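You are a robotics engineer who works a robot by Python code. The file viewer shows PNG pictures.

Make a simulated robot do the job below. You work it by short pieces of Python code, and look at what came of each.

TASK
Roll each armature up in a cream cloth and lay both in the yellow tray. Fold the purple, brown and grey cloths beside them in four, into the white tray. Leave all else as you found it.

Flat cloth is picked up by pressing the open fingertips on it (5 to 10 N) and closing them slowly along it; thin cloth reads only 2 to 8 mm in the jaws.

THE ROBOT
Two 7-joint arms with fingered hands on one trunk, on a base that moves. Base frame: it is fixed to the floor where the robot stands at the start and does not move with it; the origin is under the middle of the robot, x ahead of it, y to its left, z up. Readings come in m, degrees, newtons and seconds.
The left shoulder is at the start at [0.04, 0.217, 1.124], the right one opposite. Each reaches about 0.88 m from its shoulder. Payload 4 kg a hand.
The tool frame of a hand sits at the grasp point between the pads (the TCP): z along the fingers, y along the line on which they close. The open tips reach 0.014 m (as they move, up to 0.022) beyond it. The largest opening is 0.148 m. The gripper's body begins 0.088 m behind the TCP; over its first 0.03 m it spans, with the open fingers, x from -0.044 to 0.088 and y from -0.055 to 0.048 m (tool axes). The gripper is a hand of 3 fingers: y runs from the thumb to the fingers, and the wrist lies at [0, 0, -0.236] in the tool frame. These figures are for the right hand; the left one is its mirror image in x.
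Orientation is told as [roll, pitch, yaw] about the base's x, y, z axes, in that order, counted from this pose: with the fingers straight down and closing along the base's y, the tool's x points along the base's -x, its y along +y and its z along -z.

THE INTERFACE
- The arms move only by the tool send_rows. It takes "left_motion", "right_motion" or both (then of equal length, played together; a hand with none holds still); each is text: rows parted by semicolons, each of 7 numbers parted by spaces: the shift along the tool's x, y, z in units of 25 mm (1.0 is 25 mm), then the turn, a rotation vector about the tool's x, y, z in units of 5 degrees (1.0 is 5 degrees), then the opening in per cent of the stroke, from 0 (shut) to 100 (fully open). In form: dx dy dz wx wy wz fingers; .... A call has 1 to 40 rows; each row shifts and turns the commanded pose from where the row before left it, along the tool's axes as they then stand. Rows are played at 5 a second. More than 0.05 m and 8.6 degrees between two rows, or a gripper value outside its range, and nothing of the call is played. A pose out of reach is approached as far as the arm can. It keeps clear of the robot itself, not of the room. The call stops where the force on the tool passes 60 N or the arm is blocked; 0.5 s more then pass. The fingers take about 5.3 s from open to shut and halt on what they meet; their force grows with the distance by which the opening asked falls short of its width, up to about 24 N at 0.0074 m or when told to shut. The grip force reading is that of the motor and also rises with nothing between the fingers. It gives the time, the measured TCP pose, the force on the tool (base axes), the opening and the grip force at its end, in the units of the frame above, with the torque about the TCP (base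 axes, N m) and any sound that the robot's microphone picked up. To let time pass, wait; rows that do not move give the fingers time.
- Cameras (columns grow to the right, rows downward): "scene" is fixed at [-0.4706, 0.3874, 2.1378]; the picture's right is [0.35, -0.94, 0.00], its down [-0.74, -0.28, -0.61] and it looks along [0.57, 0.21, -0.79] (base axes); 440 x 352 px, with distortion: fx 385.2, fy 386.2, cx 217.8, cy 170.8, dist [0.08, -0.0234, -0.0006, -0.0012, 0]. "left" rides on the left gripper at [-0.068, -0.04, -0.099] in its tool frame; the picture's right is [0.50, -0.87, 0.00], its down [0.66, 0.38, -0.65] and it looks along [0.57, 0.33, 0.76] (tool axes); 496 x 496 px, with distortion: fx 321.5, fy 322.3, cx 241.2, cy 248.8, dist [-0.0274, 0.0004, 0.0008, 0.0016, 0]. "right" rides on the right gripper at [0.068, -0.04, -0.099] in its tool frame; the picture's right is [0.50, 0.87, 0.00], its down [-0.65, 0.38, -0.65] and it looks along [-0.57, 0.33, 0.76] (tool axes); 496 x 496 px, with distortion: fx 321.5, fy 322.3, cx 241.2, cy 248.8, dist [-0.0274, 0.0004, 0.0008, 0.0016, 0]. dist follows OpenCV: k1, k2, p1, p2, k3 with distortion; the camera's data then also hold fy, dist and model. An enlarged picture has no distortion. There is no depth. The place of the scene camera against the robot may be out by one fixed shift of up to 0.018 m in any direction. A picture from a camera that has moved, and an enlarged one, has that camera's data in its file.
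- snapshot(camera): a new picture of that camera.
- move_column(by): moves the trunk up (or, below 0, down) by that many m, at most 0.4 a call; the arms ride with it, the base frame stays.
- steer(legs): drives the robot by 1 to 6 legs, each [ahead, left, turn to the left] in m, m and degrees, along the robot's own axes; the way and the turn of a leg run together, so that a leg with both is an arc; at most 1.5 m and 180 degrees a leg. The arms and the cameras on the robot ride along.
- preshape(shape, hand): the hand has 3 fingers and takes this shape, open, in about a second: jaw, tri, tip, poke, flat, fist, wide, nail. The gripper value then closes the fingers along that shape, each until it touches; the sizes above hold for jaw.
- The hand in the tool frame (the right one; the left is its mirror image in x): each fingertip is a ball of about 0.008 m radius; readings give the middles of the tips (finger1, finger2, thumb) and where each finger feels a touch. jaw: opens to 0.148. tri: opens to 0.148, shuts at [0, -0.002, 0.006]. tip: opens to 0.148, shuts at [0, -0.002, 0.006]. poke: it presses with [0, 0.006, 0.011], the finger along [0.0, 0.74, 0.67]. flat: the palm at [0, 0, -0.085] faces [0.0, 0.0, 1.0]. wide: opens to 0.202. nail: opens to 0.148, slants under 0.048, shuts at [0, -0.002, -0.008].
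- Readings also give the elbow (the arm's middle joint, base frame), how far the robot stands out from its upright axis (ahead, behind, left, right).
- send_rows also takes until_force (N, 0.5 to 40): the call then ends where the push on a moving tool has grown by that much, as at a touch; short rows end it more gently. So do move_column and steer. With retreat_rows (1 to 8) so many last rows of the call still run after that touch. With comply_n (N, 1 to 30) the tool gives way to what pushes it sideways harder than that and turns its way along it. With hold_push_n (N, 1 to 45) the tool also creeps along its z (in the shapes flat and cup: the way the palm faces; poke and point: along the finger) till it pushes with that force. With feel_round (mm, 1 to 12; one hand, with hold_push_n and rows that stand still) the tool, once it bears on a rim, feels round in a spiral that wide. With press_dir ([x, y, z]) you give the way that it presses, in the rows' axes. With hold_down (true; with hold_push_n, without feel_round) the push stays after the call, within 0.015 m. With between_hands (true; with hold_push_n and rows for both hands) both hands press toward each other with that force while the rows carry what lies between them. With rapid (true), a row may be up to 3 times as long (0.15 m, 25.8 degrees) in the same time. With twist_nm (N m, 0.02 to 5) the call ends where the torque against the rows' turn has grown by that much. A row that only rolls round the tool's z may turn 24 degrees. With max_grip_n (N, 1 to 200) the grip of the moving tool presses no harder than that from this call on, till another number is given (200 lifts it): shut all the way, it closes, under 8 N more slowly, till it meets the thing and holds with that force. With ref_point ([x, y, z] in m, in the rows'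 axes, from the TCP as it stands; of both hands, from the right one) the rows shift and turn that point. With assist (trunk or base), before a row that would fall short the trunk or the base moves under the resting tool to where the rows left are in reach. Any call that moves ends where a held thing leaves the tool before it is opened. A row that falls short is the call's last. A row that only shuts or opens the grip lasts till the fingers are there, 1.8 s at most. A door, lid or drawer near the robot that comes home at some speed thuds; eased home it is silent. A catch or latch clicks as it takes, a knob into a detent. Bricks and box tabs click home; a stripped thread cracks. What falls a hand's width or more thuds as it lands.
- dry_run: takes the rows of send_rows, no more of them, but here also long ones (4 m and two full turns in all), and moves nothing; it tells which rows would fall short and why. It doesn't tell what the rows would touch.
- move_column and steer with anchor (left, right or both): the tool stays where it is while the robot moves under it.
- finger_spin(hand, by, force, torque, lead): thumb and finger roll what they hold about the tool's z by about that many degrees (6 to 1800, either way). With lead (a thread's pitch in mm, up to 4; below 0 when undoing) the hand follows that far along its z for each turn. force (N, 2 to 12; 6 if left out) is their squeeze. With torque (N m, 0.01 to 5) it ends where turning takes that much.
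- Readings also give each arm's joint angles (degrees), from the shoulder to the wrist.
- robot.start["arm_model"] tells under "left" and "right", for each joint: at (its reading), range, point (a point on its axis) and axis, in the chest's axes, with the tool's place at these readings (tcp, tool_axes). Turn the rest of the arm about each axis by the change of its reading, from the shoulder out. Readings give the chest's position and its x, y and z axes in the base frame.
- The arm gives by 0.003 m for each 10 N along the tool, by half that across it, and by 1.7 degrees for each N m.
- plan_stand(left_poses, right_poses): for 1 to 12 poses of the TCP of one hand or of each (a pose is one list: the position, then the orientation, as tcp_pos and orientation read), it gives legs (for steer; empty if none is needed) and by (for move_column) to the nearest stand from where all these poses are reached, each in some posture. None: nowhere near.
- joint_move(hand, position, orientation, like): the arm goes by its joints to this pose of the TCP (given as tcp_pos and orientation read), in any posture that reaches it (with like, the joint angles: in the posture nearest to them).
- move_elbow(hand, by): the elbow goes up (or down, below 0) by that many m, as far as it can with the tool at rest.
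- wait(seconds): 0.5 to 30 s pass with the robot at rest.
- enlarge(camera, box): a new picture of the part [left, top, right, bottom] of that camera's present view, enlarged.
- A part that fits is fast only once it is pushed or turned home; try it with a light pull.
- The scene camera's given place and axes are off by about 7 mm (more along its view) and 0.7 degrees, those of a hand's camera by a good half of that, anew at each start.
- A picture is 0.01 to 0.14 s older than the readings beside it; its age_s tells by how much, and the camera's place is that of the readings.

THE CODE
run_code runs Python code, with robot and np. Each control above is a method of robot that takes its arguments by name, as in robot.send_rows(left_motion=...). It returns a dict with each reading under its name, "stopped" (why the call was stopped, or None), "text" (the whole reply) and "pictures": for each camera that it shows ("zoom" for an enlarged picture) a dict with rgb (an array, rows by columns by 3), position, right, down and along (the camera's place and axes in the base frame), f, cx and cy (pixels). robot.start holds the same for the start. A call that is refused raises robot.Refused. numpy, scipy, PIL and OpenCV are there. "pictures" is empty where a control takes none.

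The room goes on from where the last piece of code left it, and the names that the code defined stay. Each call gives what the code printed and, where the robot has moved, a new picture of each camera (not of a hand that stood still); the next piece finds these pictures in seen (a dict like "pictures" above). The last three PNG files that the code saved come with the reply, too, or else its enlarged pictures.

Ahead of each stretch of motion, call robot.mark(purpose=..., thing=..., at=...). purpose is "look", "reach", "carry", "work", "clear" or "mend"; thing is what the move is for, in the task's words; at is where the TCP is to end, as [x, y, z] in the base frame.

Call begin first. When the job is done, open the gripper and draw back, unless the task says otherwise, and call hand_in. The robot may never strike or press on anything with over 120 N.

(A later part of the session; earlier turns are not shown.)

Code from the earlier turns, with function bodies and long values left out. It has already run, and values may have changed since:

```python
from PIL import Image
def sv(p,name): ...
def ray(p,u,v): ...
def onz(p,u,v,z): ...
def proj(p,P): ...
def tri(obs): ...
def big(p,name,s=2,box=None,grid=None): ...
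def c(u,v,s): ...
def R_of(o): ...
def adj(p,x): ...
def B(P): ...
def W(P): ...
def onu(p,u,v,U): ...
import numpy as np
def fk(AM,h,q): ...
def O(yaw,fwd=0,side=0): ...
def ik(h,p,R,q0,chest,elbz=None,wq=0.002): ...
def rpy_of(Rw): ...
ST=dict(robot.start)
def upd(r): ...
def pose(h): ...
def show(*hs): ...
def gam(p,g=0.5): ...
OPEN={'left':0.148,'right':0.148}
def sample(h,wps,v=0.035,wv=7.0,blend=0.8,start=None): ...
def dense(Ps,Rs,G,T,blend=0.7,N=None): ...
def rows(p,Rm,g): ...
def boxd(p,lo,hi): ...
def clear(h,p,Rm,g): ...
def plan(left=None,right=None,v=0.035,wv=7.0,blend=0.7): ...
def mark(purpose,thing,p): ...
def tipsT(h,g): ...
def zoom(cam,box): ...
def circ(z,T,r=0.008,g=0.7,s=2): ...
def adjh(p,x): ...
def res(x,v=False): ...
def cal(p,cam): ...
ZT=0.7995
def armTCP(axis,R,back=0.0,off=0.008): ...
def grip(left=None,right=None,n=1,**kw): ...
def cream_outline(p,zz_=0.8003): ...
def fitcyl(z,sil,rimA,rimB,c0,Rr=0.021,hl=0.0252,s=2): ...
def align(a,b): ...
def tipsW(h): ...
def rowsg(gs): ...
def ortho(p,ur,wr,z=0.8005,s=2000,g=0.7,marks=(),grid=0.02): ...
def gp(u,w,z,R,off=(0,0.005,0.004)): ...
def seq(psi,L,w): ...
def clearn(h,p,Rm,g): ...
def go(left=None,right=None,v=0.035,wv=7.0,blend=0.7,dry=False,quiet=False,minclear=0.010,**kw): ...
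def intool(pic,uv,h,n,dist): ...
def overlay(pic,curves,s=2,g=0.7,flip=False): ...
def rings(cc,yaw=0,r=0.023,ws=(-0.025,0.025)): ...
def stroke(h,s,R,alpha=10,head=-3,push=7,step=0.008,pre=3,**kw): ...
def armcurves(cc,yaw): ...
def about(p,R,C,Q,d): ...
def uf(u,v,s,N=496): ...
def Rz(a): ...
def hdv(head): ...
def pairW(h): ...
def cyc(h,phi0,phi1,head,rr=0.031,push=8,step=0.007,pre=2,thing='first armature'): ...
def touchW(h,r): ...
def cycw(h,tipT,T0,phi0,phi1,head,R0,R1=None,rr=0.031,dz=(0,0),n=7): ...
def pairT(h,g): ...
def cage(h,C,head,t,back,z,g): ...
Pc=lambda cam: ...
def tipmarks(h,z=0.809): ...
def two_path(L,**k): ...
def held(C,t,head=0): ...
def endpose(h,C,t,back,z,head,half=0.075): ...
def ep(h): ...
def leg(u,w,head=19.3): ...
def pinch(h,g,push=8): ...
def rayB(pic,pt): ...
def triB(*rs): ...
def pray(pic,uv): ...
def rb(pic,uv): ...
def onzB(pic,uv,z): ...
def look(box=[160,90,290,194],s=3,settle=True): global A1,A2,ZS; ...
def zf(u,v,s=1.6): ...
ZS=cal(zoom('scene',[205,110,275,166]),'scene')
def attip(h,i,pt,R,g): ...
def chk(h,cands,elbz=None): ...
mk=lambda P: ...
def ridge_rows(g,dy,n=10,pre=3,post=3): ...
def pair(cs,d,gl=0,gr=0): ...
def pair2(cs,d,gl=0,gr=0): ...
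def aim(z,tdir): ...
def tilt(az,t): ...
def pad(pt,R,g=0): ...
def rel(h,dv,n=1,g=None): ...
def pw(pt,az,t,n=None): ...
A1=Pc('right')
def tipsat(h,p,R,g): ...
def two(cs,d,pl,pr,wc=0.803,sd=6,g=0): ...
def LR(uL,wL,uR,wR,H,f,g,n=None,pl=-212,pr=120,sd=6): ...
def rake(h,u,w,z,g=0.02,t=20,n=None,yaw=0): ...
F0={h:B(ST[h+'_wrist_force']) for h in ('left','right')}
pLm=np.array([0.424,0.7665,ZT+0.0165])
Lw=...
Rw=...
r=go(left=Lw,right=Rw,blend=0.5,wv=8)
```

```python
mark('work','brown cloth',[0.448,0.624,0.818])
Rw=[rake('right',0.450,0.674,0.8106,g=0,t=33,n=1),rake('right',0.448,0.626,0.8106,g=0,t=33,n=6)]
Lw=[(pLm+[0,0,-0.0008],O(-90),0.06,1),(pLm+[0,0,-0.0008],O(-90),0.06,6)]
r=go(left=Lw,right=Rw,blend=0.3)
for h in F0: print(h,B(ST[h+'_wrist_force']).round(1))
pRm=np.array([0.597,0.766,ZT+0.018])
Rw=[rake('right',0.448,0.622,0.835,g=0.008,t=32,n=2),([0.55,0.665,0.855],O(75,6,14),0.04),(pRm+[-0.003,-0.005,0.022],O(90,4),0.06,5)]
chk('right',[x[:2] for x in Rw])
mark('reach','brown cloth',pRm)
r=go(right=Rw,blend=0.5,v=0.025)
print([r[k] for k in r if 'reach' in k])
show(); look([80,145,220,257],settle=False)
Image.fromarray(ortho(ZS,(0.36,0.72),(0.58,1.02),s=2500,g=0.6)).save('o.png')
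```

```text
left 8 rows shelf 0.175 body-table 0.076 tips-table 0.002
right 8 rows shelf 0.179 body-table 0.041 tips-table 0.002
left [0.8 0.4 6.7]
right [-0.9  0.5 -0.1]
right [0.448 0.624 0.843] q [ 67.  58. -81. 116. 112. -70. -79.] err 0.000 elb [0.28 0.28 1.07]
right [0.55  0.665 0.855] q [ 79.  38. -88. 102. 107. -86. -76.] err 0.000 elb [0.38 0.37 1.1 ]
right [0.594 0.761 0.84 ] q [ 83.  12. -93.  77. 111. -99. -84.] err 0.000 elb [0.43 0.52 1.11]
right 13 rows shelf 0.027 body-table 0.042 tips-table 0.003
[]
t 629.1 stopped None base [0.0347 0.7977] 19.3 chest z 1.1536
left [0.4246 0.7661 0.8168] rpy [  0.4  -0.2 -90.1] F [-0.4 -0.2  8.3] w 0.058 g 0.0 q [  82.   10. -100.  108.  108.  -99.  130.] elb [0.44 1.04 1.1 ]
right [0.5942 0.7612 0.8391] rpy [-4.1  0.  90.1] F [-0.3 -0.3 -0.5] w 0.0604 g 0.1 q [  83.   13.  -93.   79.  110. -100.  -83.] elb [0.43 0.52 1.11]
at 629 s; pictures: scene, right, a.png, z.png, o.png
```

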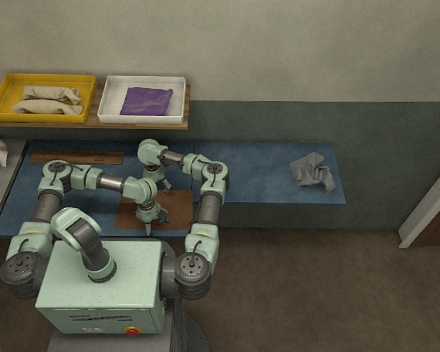

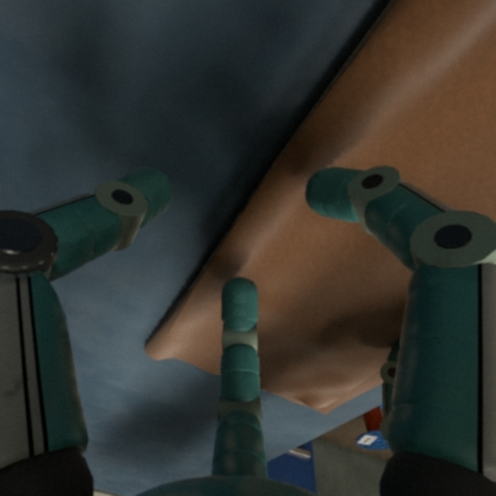

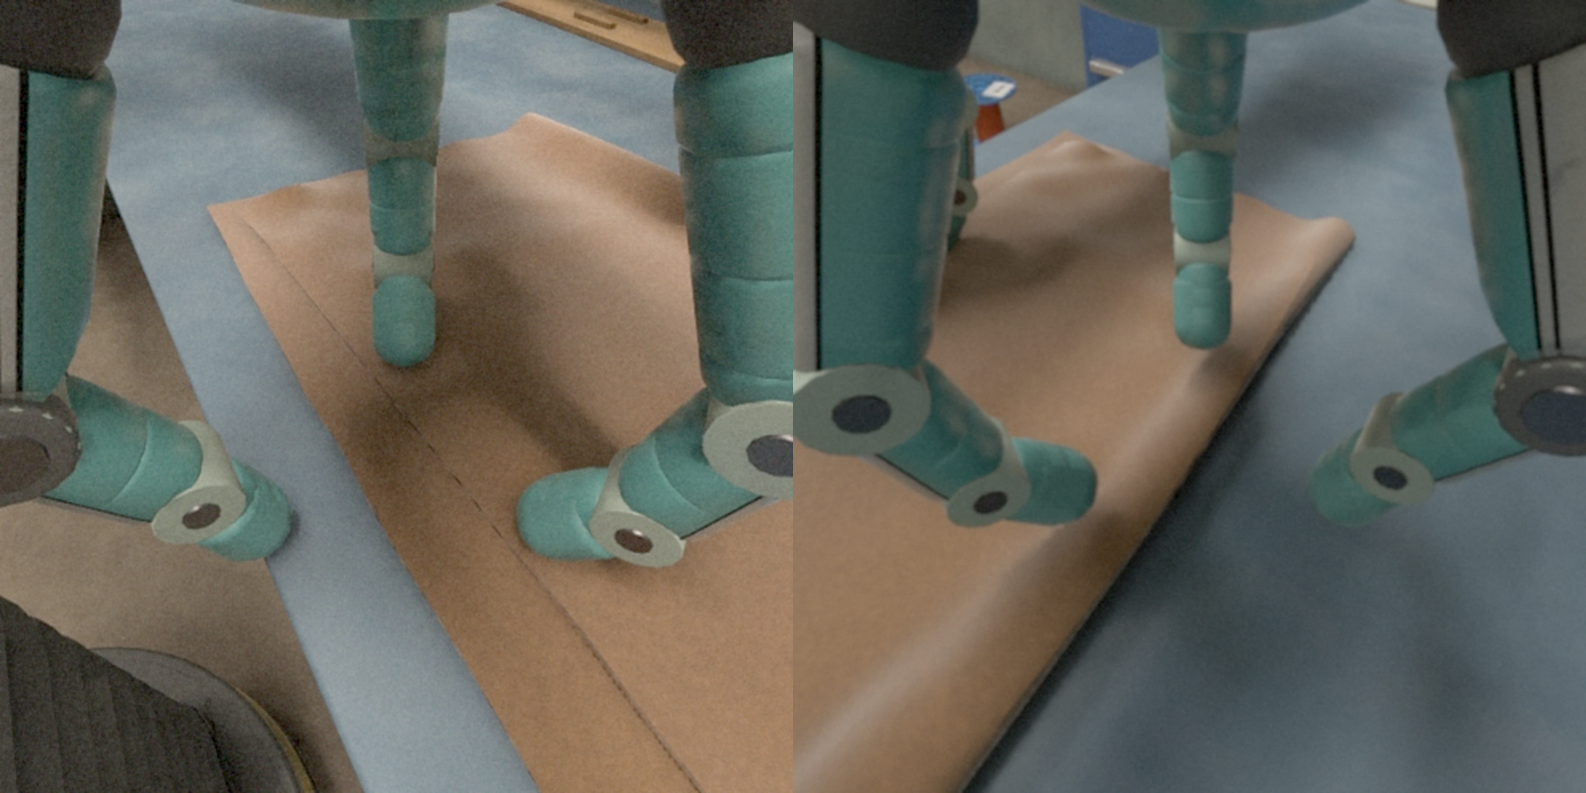

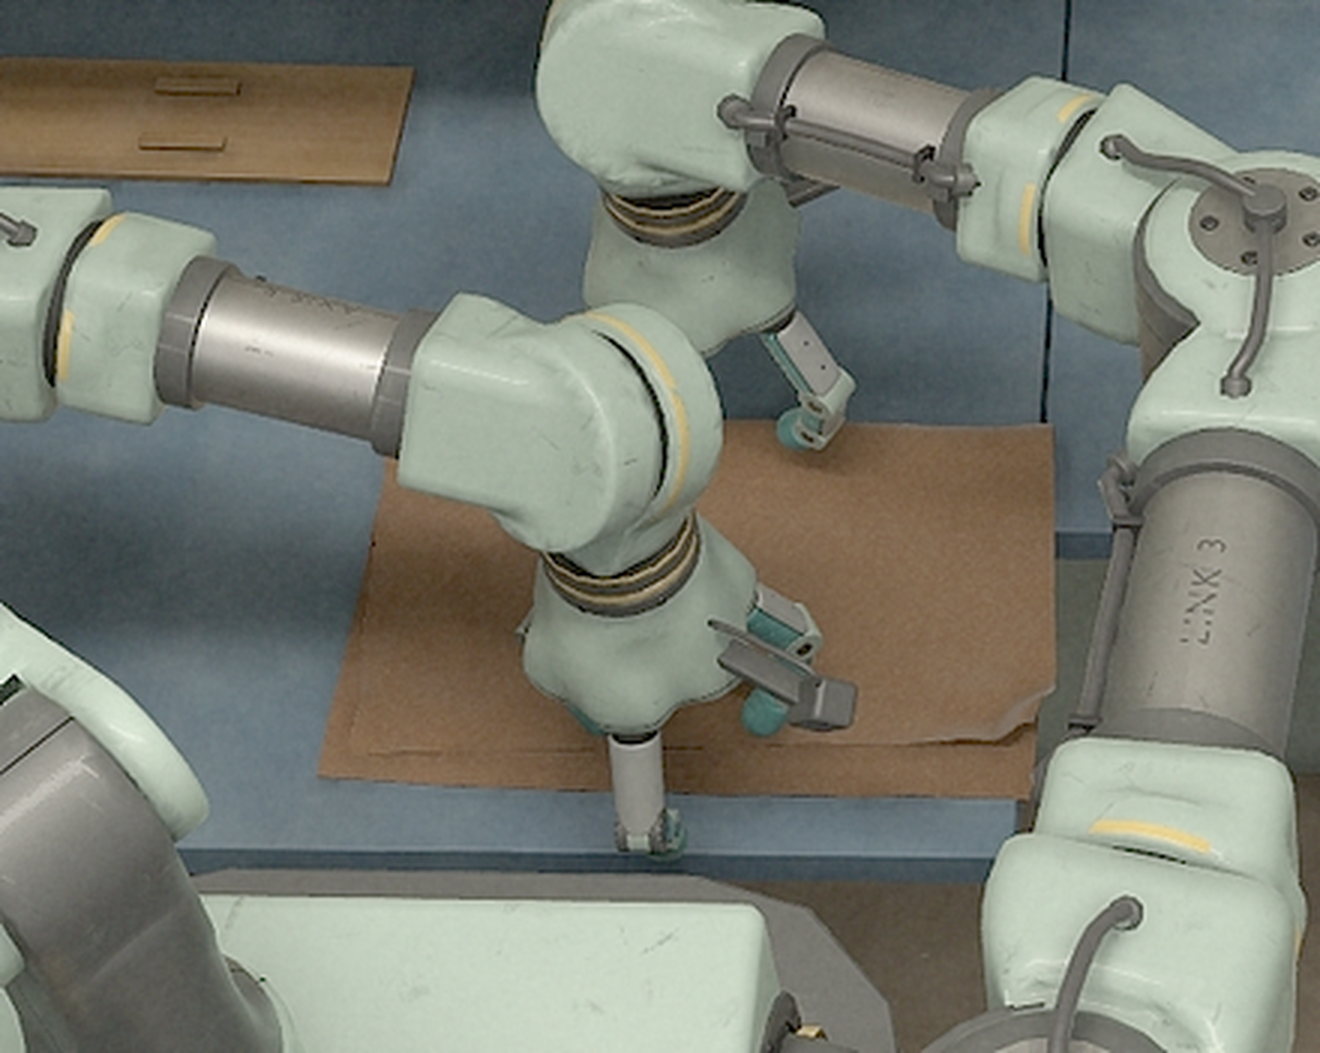

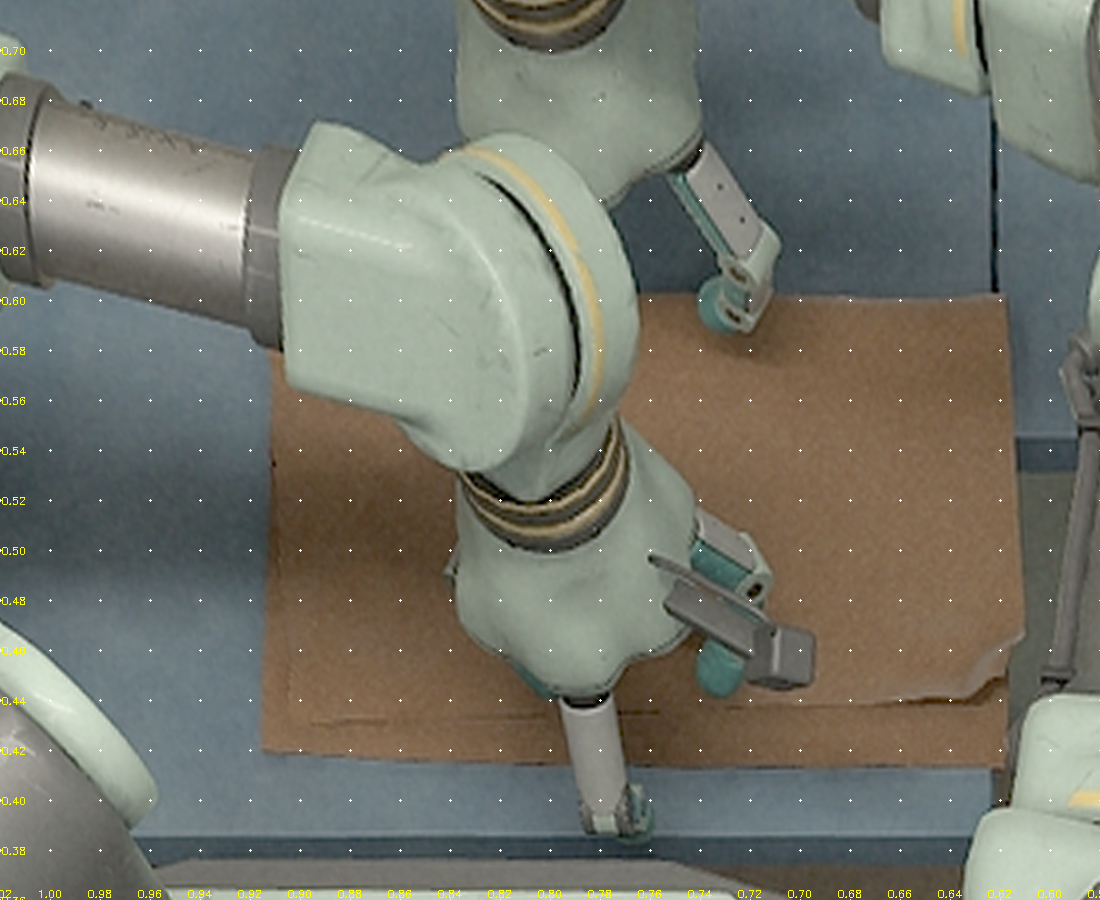

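```python
pRm=np.array([0.597,0.7655,ZT+0.018])
r=go(right=[(pRm,O(90),0.06,3)])
mark('work','brown cloth',pRm+[-0.018,0,0])
r=upd(robot.send_rows(left_motion=ridge_rows(0.06,0.015),right_motion=ridge_rows(0.06,0.018),hold_push_n=9)); OPEN['left']=OPEN['right']=0
print(r['stopped']); show(); look([80,145,220,257],settle=False)
print(np.round(ST['left_fingertips'],4),np.round(ST['right_fingertips'],4))
```

```text
right 6 rows shelf 0.027 body-table 0.078 tips-table 0.004
None
t 634.7 stopped None base [0.0347 0.7976] 19.3 chest z 1.1536
left [0.438  0.7664 0.8163] rpy [  0.2  -0.3 -90.1] F [-1.7 -0.6  7.7] w 0.0 g 24.2 q [ 82.  10. -99. 106. 109. -99. 127.] elb [0.44 1.04 1.1 ]
right [0.5797 0.7673 0.8154] rpy [-0.1  0.  90. ] F [ 0.1 -0.1  8. ] w 0.0023 g 24.2 q [  80.   12.  -93.   77.  112. -100.  -84.] elb [0.43 0.53 1.09]
[[-0.0105  0.0066  0.006 ]
 [ 0.0109  0.0064  0.0049]
 [-0.0007 -0.0035  0.0067]] [[ 0.0123  0.0068  0.0052]
 [-0.0107  0.0072  0.0049]
 [-0.0004 -0.0033  0.0054]]
at 635 s; pictures: scene, right, left, a.png, z.png
```

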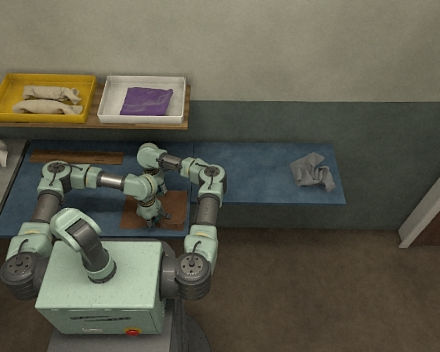

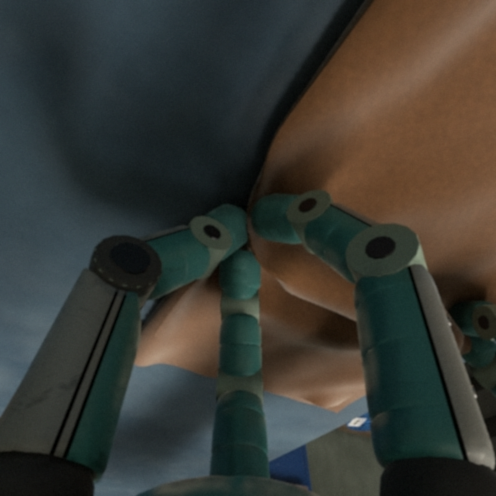

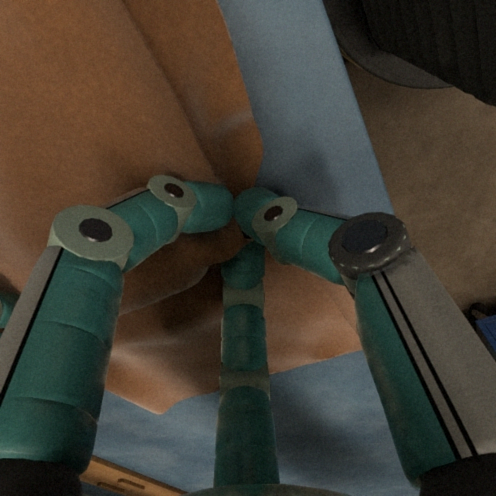

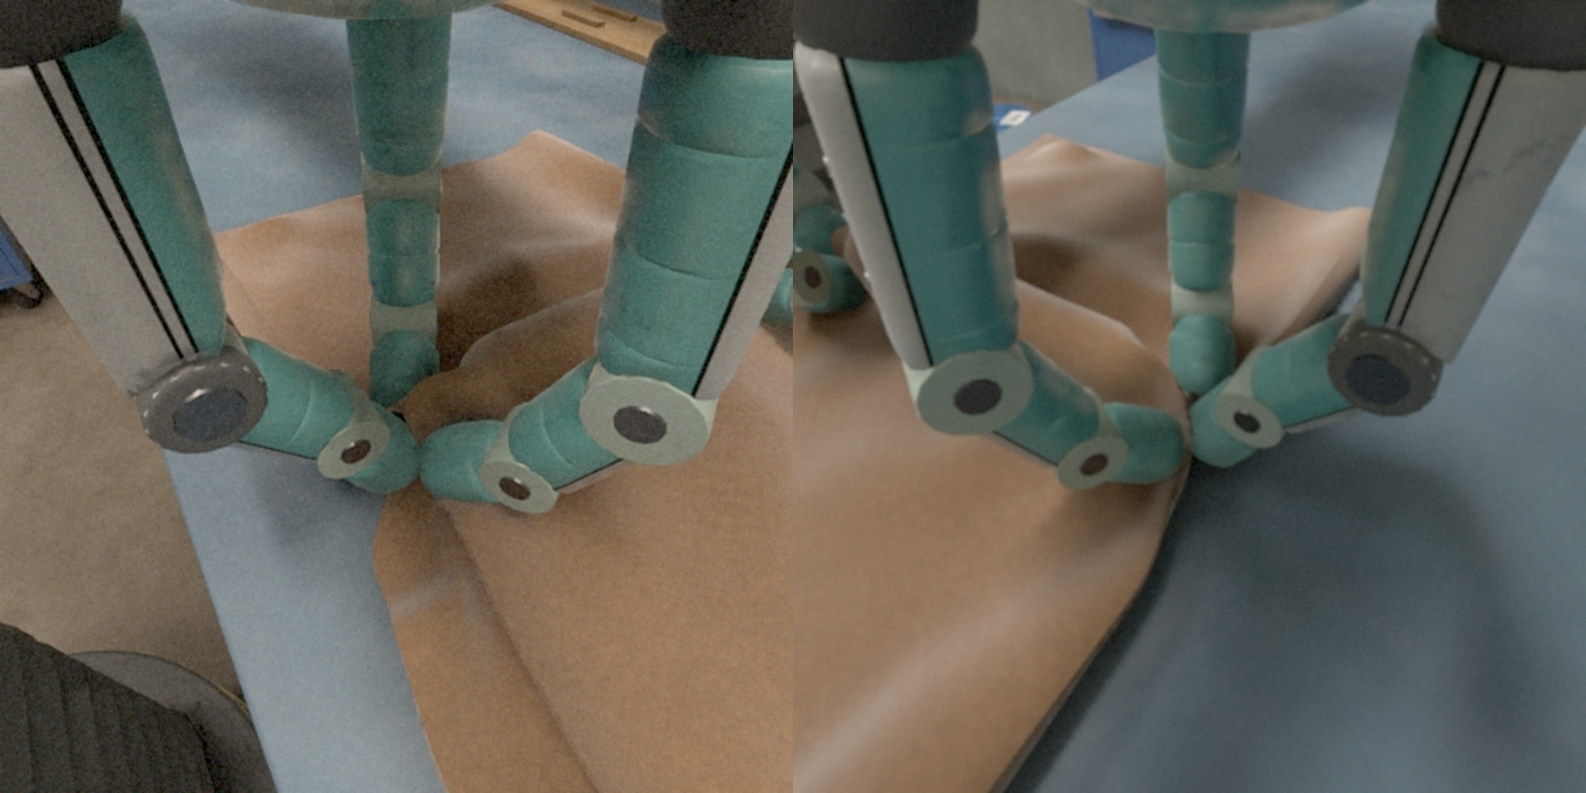

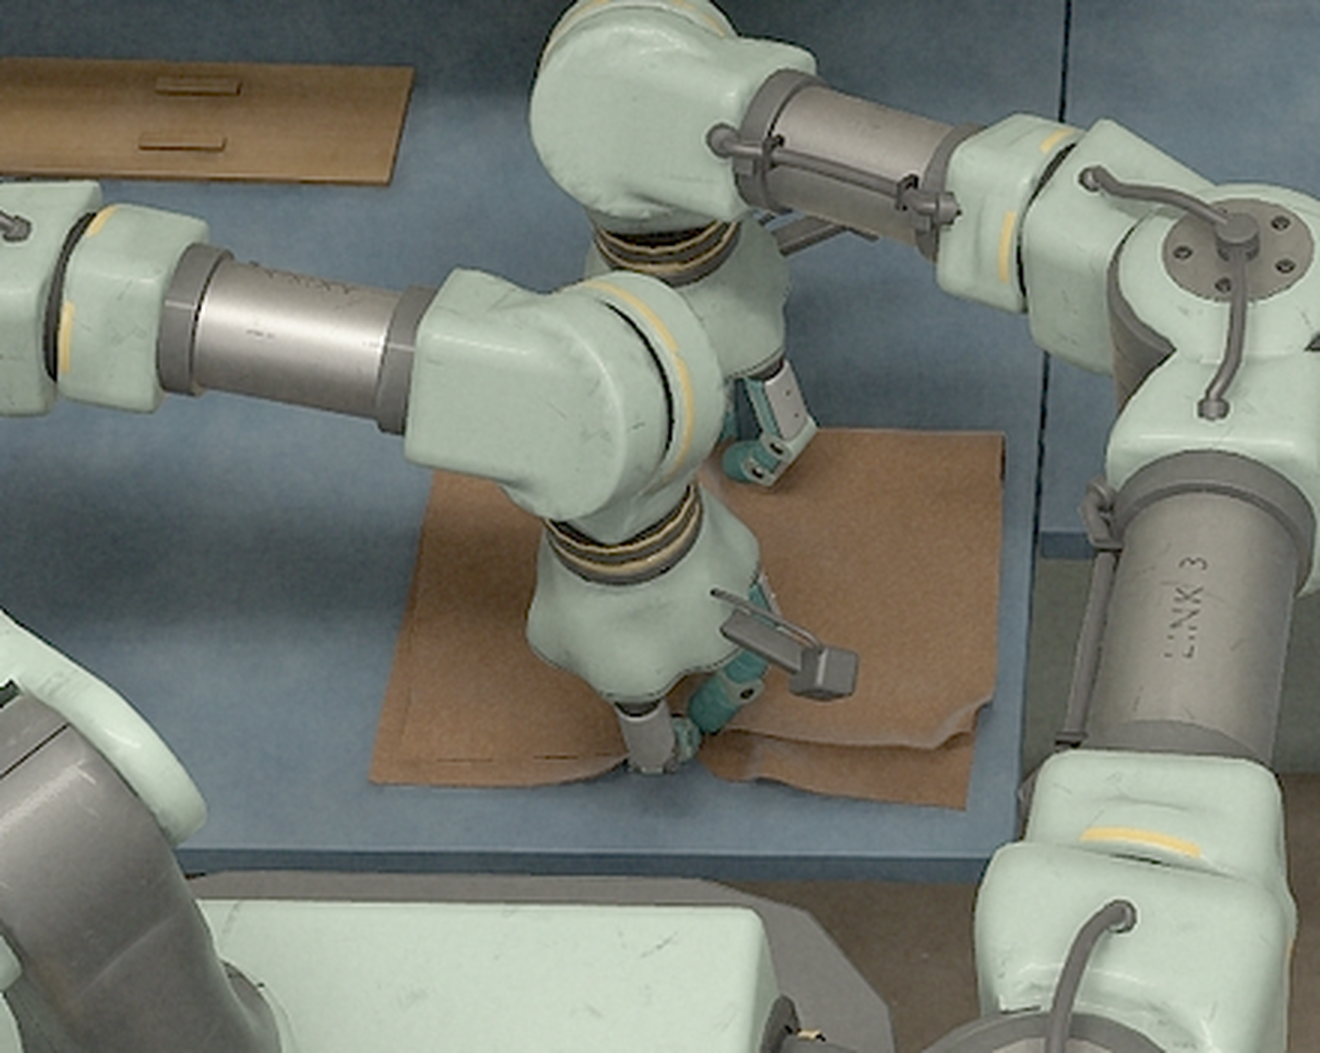

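```python
L,R=pair([(0.506,0.767,0.835,0,0,2),(0.475,0.772,0.88,0,0,3)],0.143)
mark('carry','brown cloth',[0.475,0.772,1.04])
r=go(left=L,right=R,blend=0.5)
r=upd(robot.move_column(by=0.16)); print(r['stopped'])
show(); look([80,125,220,237])
print(np.round(ST['left_fingertips'],4),np.round(ST['right_fingertips'],4))
```

```text
left 7 rows shelf 0.162 body-table 0.077 tips-table 0.003
right 7 rows shelf 0.030 body-table 0.076 tips-table 0.002
None
t 639.2 stopped None base [0.0347 0.7977] 19.3 chest z 1.3153
left [0.4053 0.7719 1.0369] rpy [ -0.4   0.2 -89.6] F [ 0.1 -0.3  0.8] w 0.0 g 23.8 q [ 90.  10. -98. 115. 118. -99. 136.] elb [0.44 1.04 1.31]
right [0.5471 0.7705 1.0356] rpy [ 0.   0.1 90. ] F [-0.5 -0.3 -1.2] w 0.0023 g 23.7 q [  88.   14.  -94.   89.  120. -103.  -74.] elb [0.44 0.51 1.3 ]
[[-0.0106  0.0074  0.0058]
 [ 0.0094  0.0078  0.0044]
 [ 0.0003 -0.0027  0.0054]] [[ 0.0123  0.0068  0.0052]
 [-0.0107  0.0072  0.0049]
 [-0.0004 -0.0033  0.0054]]
at 640 s; pictures: scene, right, left, a.png, z.png
```

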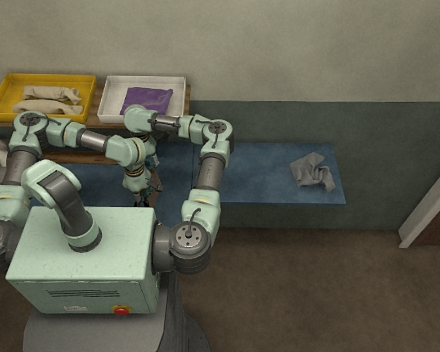

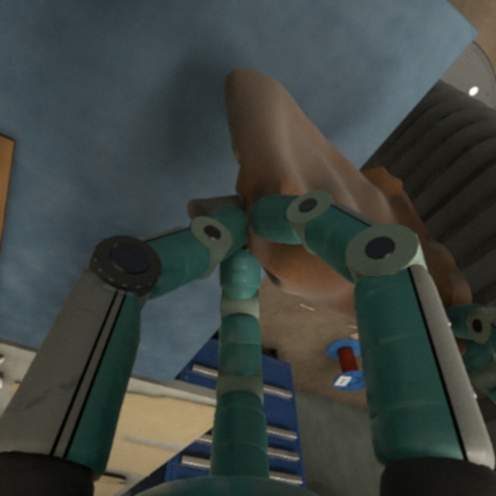

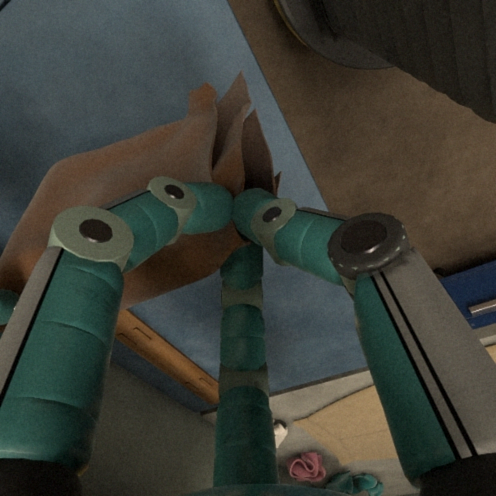

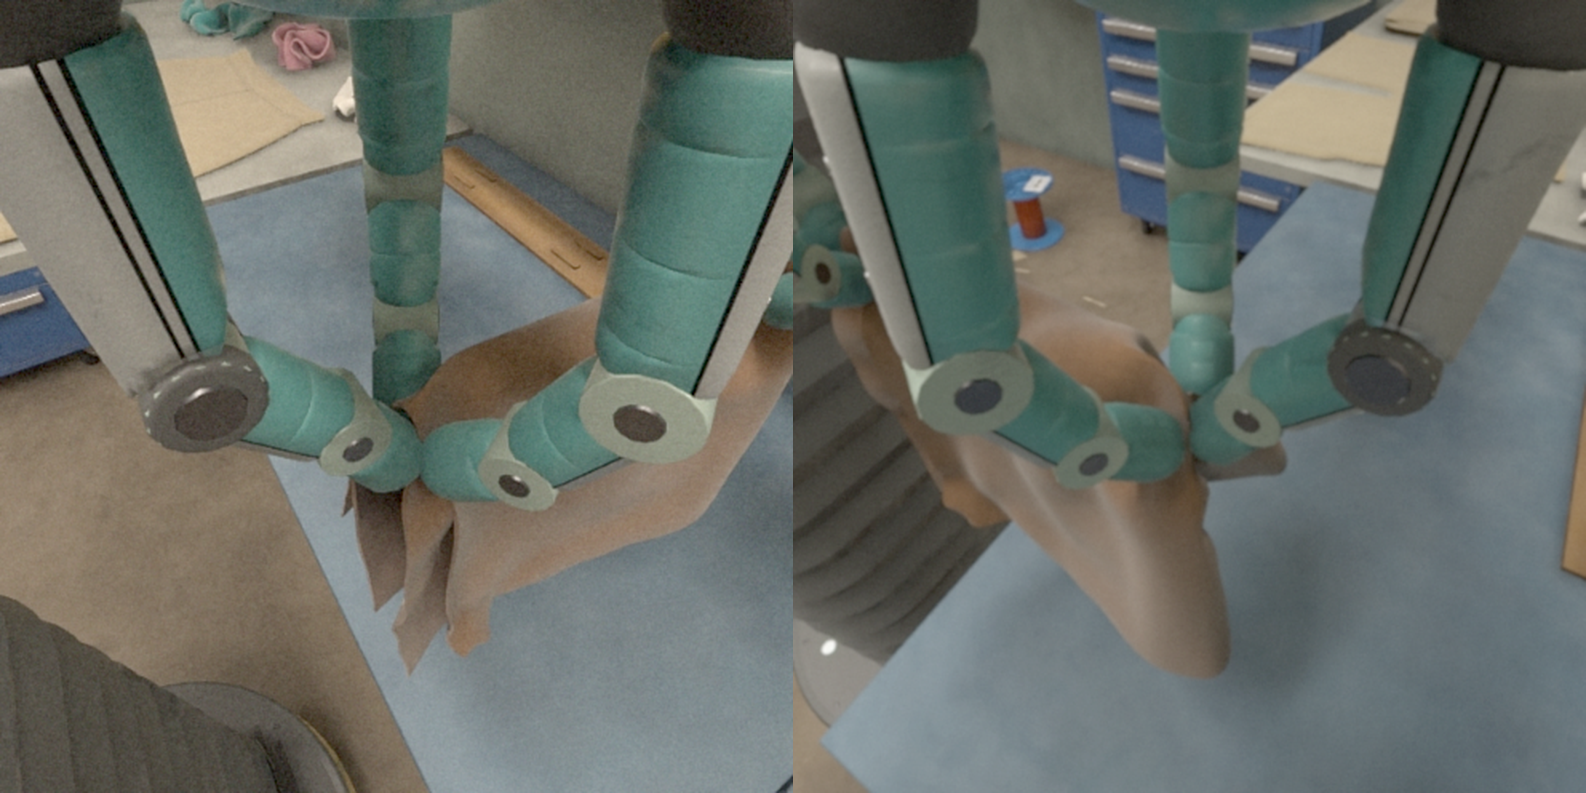

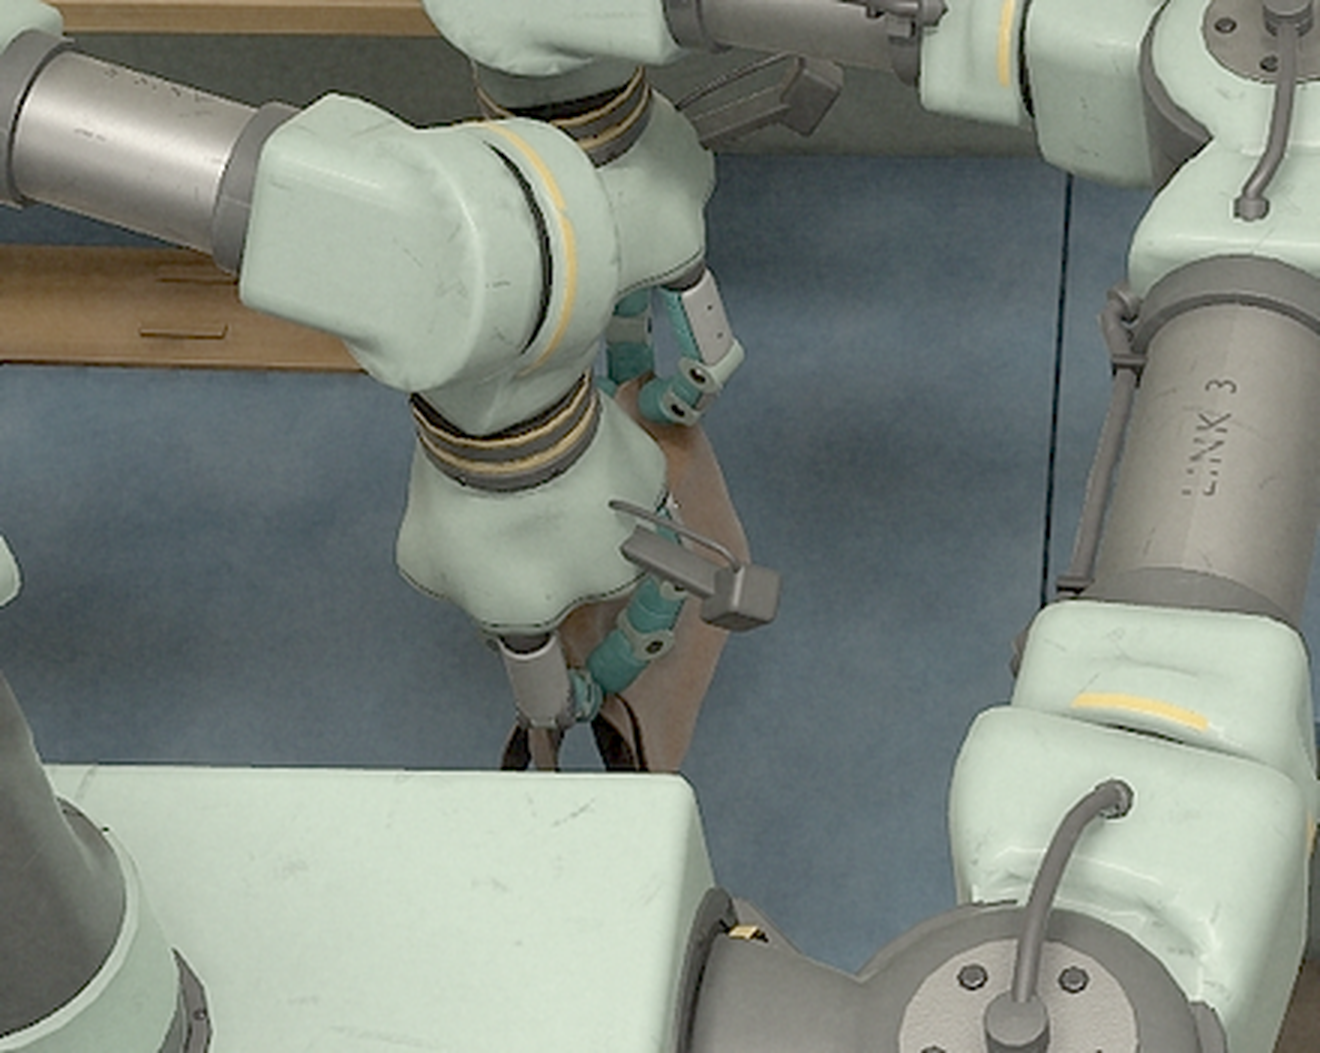

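```python
L,R=pair([(0.475,0.776,1.10,-28,0),(0.475,0.778,1.20,-58,6),(0.50,0.778,1.29,-85,20),(0.58,0.777,1.34,-90,38),(0.70,0.776,1.345,-90,55),(0.77,0.776,1.325,-90,62)],0.144)
chk('left',[x[:2] for x in L]); chk('right',[x[:2] for x in R])
mark('carry','brown cloth',[0.77,0.776,1.325])
r=go(left=L,right=R,v=0.028,wv=6)
print([r[k] for k in r if 'reach' in k])
show(); look([85,40,205,136])
print(np.round(ST['left_fingertips'],4),np.round(ST['right_fingertips'],4))
```

```text
left [0.411 0.81  1.1  ] q [  94.   18.  -90.  118.  128. -108.  108.] err 0.000 elb [0.44 1.09 1.34]
left [0.437 0.839 1.2  ] q [ 103.   20.  -83.  115.  144. -122.   81.] err 0.000 elb [0.42 1.1  1.4 ]
left [0.494 0.85  1.29 ] q [ 107.   21.  -73.  111.  145. -137.   57.] err 0.000 elb [0.41 1.11 1.43]
left [0.58  0.849 1.34 ] q [ 102.   19.  -64.  105.  127. -145.   45.] err 0.000 elb [0.42 1.1  1.4 ]
left [0.7   0.848 1.345] q [  93.   16.  -63.   94.   83. -121.   14.] err 0.000 elb [0.44 1.08 1.35]
left [0.77  0.848 1.325] q [  90.   15.  -67.   84.   62. -100.    0.] err 0.000 elb [0.44 1.07 1.33]
right [0.539 0.742 1.1  ] q [  98.   18.  -99.   93.  129. -101.  -48.] err 0.000 elb [0.43 0.49 1.36]
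right [0.513 0.717 1.2  ] q [ 115.   25. -102.  103.  136.  -95.  -18.] err 0.000 elb [0.39 0.44 1.45]
right [0.506 0.706 1.29 ] q [ 131.   27. -106.  111.  133.  -91.   12.] err 0.000 elb [0.34 0.44 1.53]
right [0.58  0.705 1.34 ] q [ 132.   25. -106.  107.  116.  -89.   18.] err 0.000 elb [0.34 0.44 1.54]
right [0.7   0.704 1.345] q [ 122.   23. -107.   96.   87.  -81.   14.] err 0.000 elb [0.38 0.46 1.49]
right [0.77  0.704 1.325] q [ 115.   20. -108.   86.   72.  -72.   11.] err 0.000 elb [0.4  0.48 1.45]
left 28 rows shelf 0.109 body-table 0.297 tips-table 0.223
right 28 rows shelf 0.036 body-table 0.296 tips-table 0.222
[]
t 646.8 stopped None base [0.0347 0.7977] 19.3 chest z 1.3137
left [0.7687 0.8477 1.3273] rpy [ -0.6  62.4 179.3] F [3.6 1.5 0. ] w 0.0 g 23.9 q [  83.   11.  -53.   85.   58. -109.   -5.] elb [0.44 1.05 1.29]
right [0.7689 0.7032 1.3259] rpy [  0.1 -62.   -0.3] F [ 0.5  0.8 -3.3] w 0.0021 g 24.3 q [ 113.   21. -104.   87.   72.  -76.   11.] elb [0.4  0.47 1.45]
[[-0.0088  0.0085  0.0061]
 [ 0.0096  0.0081  0.0054]
 [ 0.0003 -0.0027  0.0054]] [[ 0.0123  0.0068  0.0052]
 [-0.011   0.0044  0.0056]
 [-0.0004 -0.0033  0.0054]]
at 647 s; pictures: scene, right, left, a.png, z.png
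```

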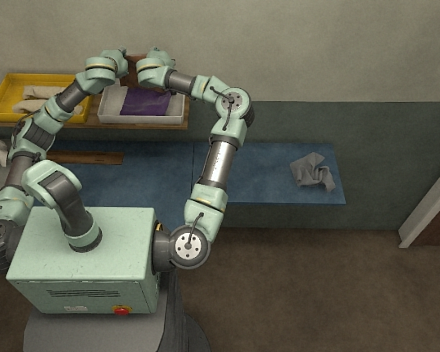

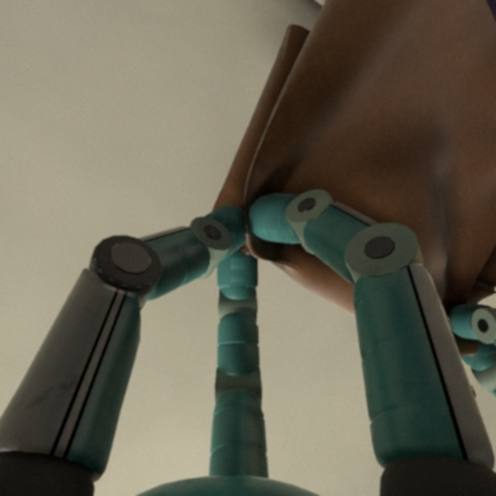

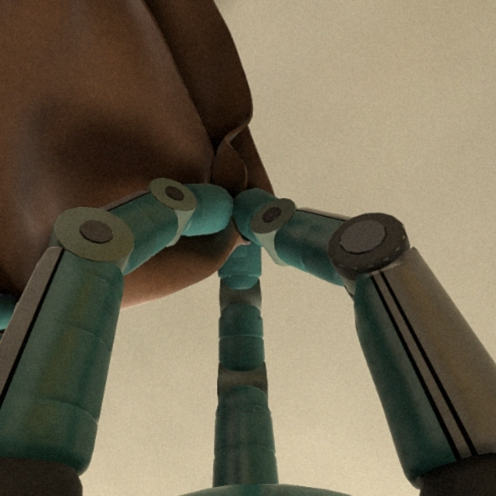

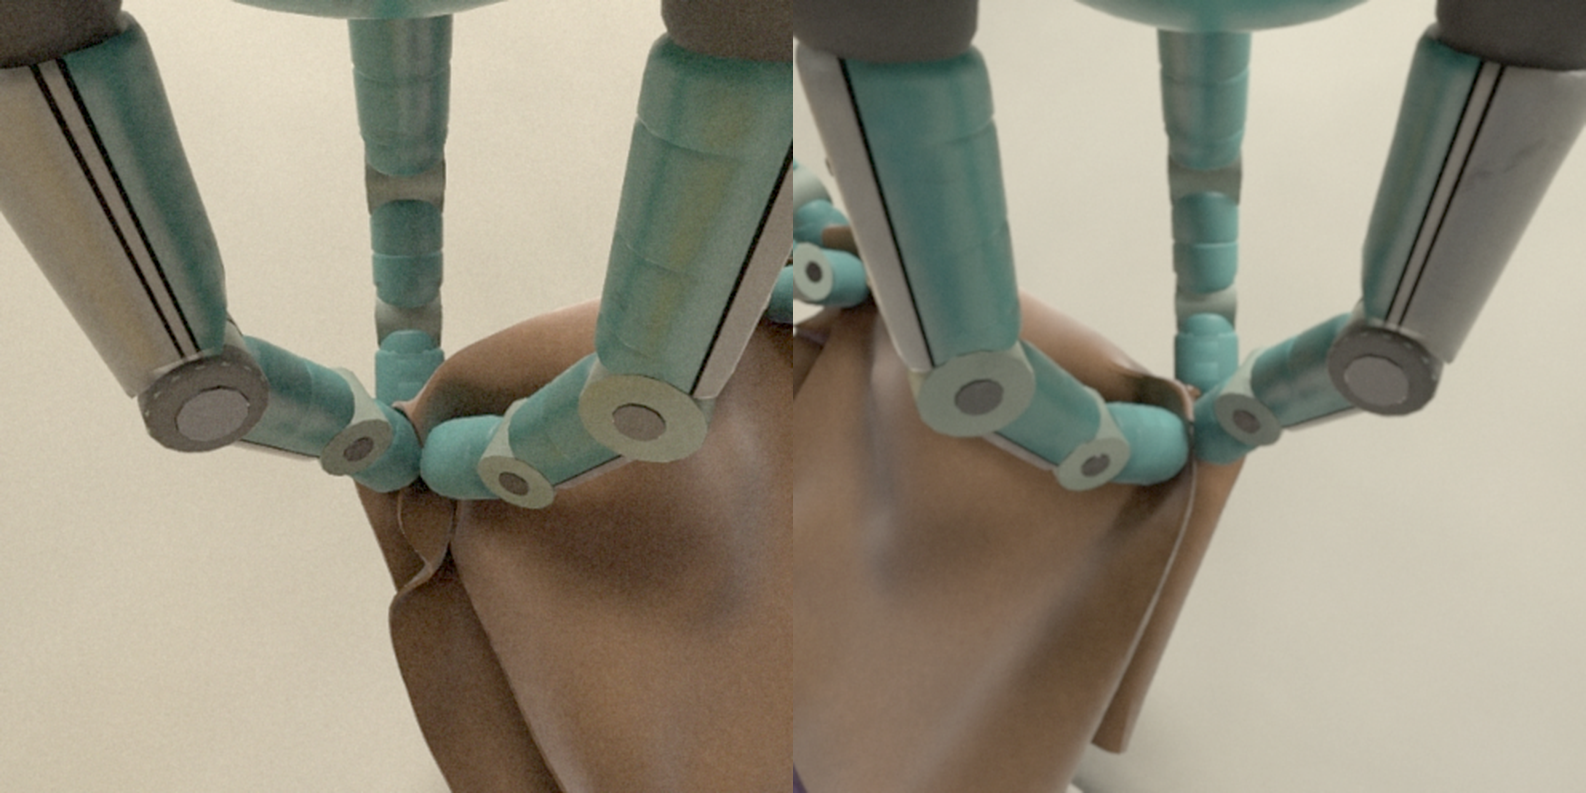

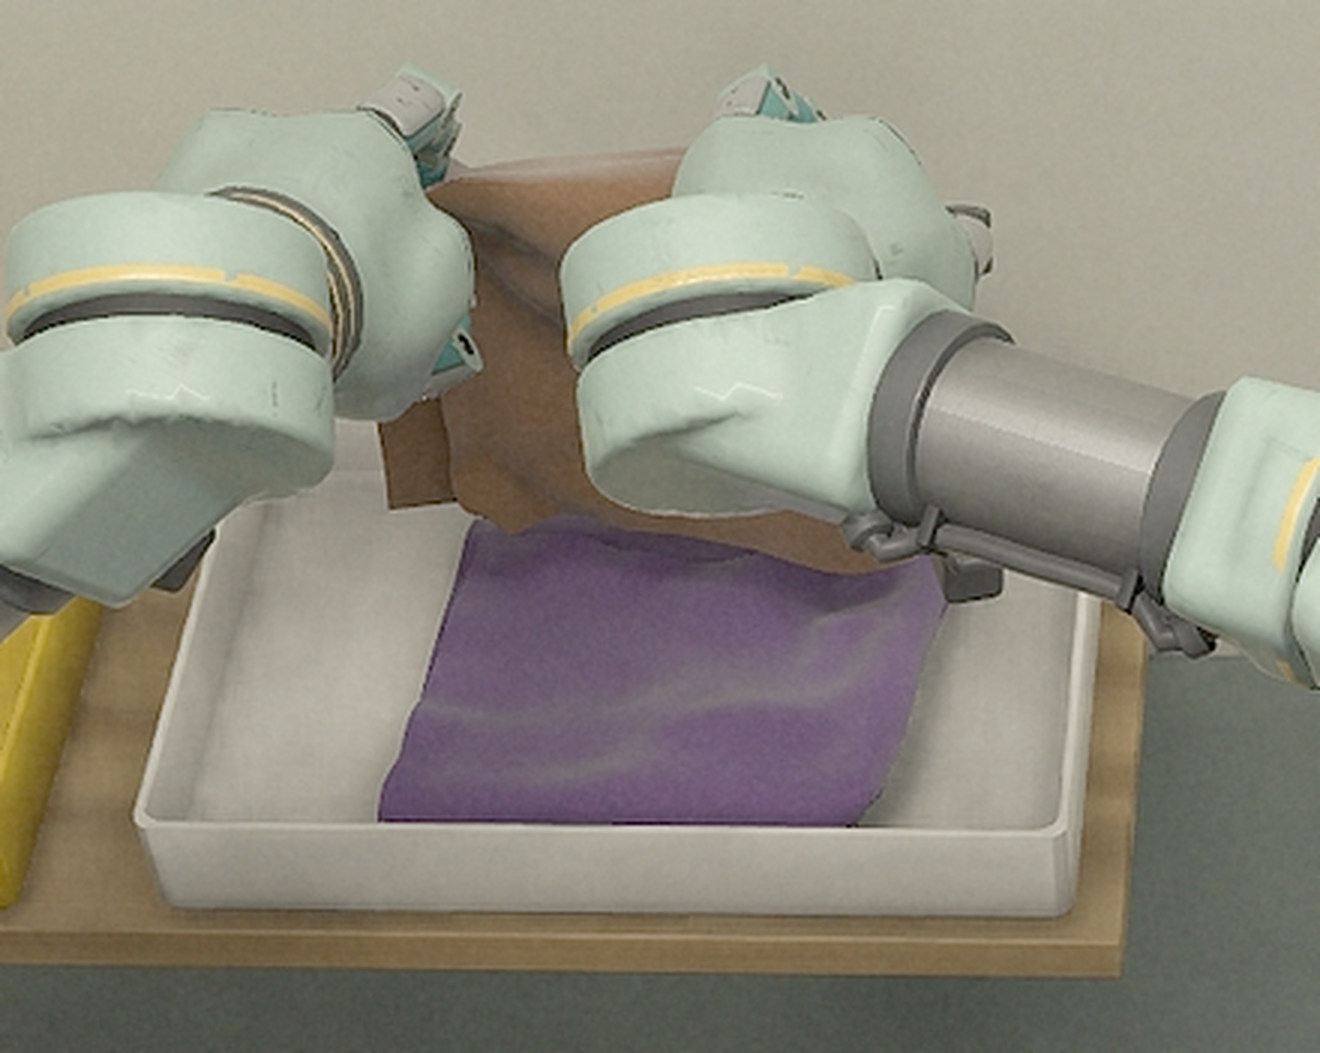

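```python
def atdist(ray_,p0,Ls):
    o,d=ray_; b=d@(o-p0); out=[]
    for L_ in Ls:
        t=-b+np.sqrt(max(b*b-((o-p0)@(o-p0)-L_**2),0)); out.append((o+t*d).round(3))
    return out
tr=tipsW('right').mean(0); tl=tipsW('left').mean(0)
print('far leg right corner',atdist(rb(A1,zf(1115,750)),tr,[0.125,0.135]))
print('near inner left',atdist(rb(ZS,c(388,508,3)),tl,[0.13,0.14]))
print('near outer left',atdist(rb(ZS,c(515,532,3)),tl,[0.125,0.135]))
print('near right',atdist(rb(ZS,c(880,572,3)),tr,[0.125,0.135]))
print(tl,tr)
```

```text
far leg right corner [array([0.836, 0.698, 1.215]), array([0.846, 0.7  , 1.209])]
near inner left [array([0.782, 0.872, 1.198]), array([0.792, 0.875, 1.19 ])]
near outer left [array([0.768, 0.827, 1.201]), array([0.78 , 0.83 , 1.191])]
near right [array([0.752, 0.705, 1.2  ]), array([0.765, 0.707, 1.188])]
[0.7738 0.843  1.325 ] [0.7736 0.7058 1.3231]
at 647 s; pictures: none, as the robot has not moved
```

```python
L,R=pair([(0.774,0.774,1.297,-90,62,3),(0.829,0.774,1.297,-90,63,5),(0.826,0.774,1.284,-90,63,3),(0.785,0.774,1.275,-90,62,4),(0.757,0.774,1.259,-90,60,3)],0.145)
mark('carry','brown cloth',[0.757,0.774,1.259])
r=go(left=L,right=R,blend=0.5)
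print([r[k] for k in r if 'reach' in k])
show(); look([85,40,205,136])
print(np.round(ST['left_fingertips'],4),np.round(ST['right_fingertips'],4))
```

```text
left 20 rows shelf 0.049 body-table 0.431 tips-table 0.443
right 20 rows shelf 0.049 body-table 0.431 tips-table 0.443
[]
t 651.8 stopped None base [0.0347 0.7977] 19.3 chest z 1.3139
left [0.7571 0.8463 1.2586] rpy [   0.6   59.8 -179.7] F [3.8 1.2 0.3] w 0.0 g 23.1 q [  76.   12.  -54.   90.   55. -109.   -2.] elb [0.43 1.06 1.24]
right [0.7572 0.7014 1.2588] rpy [  0.2 -59.9  -0.2] F [ 0.4  0.5 -2.7] w 0.0021 g 23.5 q [ 108.   23. -106.   93.   67.  -77.   18.] elb [0.41 0.46 1.42]
[[-0.0088  0.0085  0.0061]
 [ 0.0096  0.0081  0.0054]
 [ 0.0003 -0.0027  0.0054]] [[ 0.0123  0.0068  0.0052]
 [-0.0109  0.0057  0.0052]
 [-0.0004 -0.0033  0.0054]]
at 652 s; pictures: scene, right, left, a.png, z.png
```

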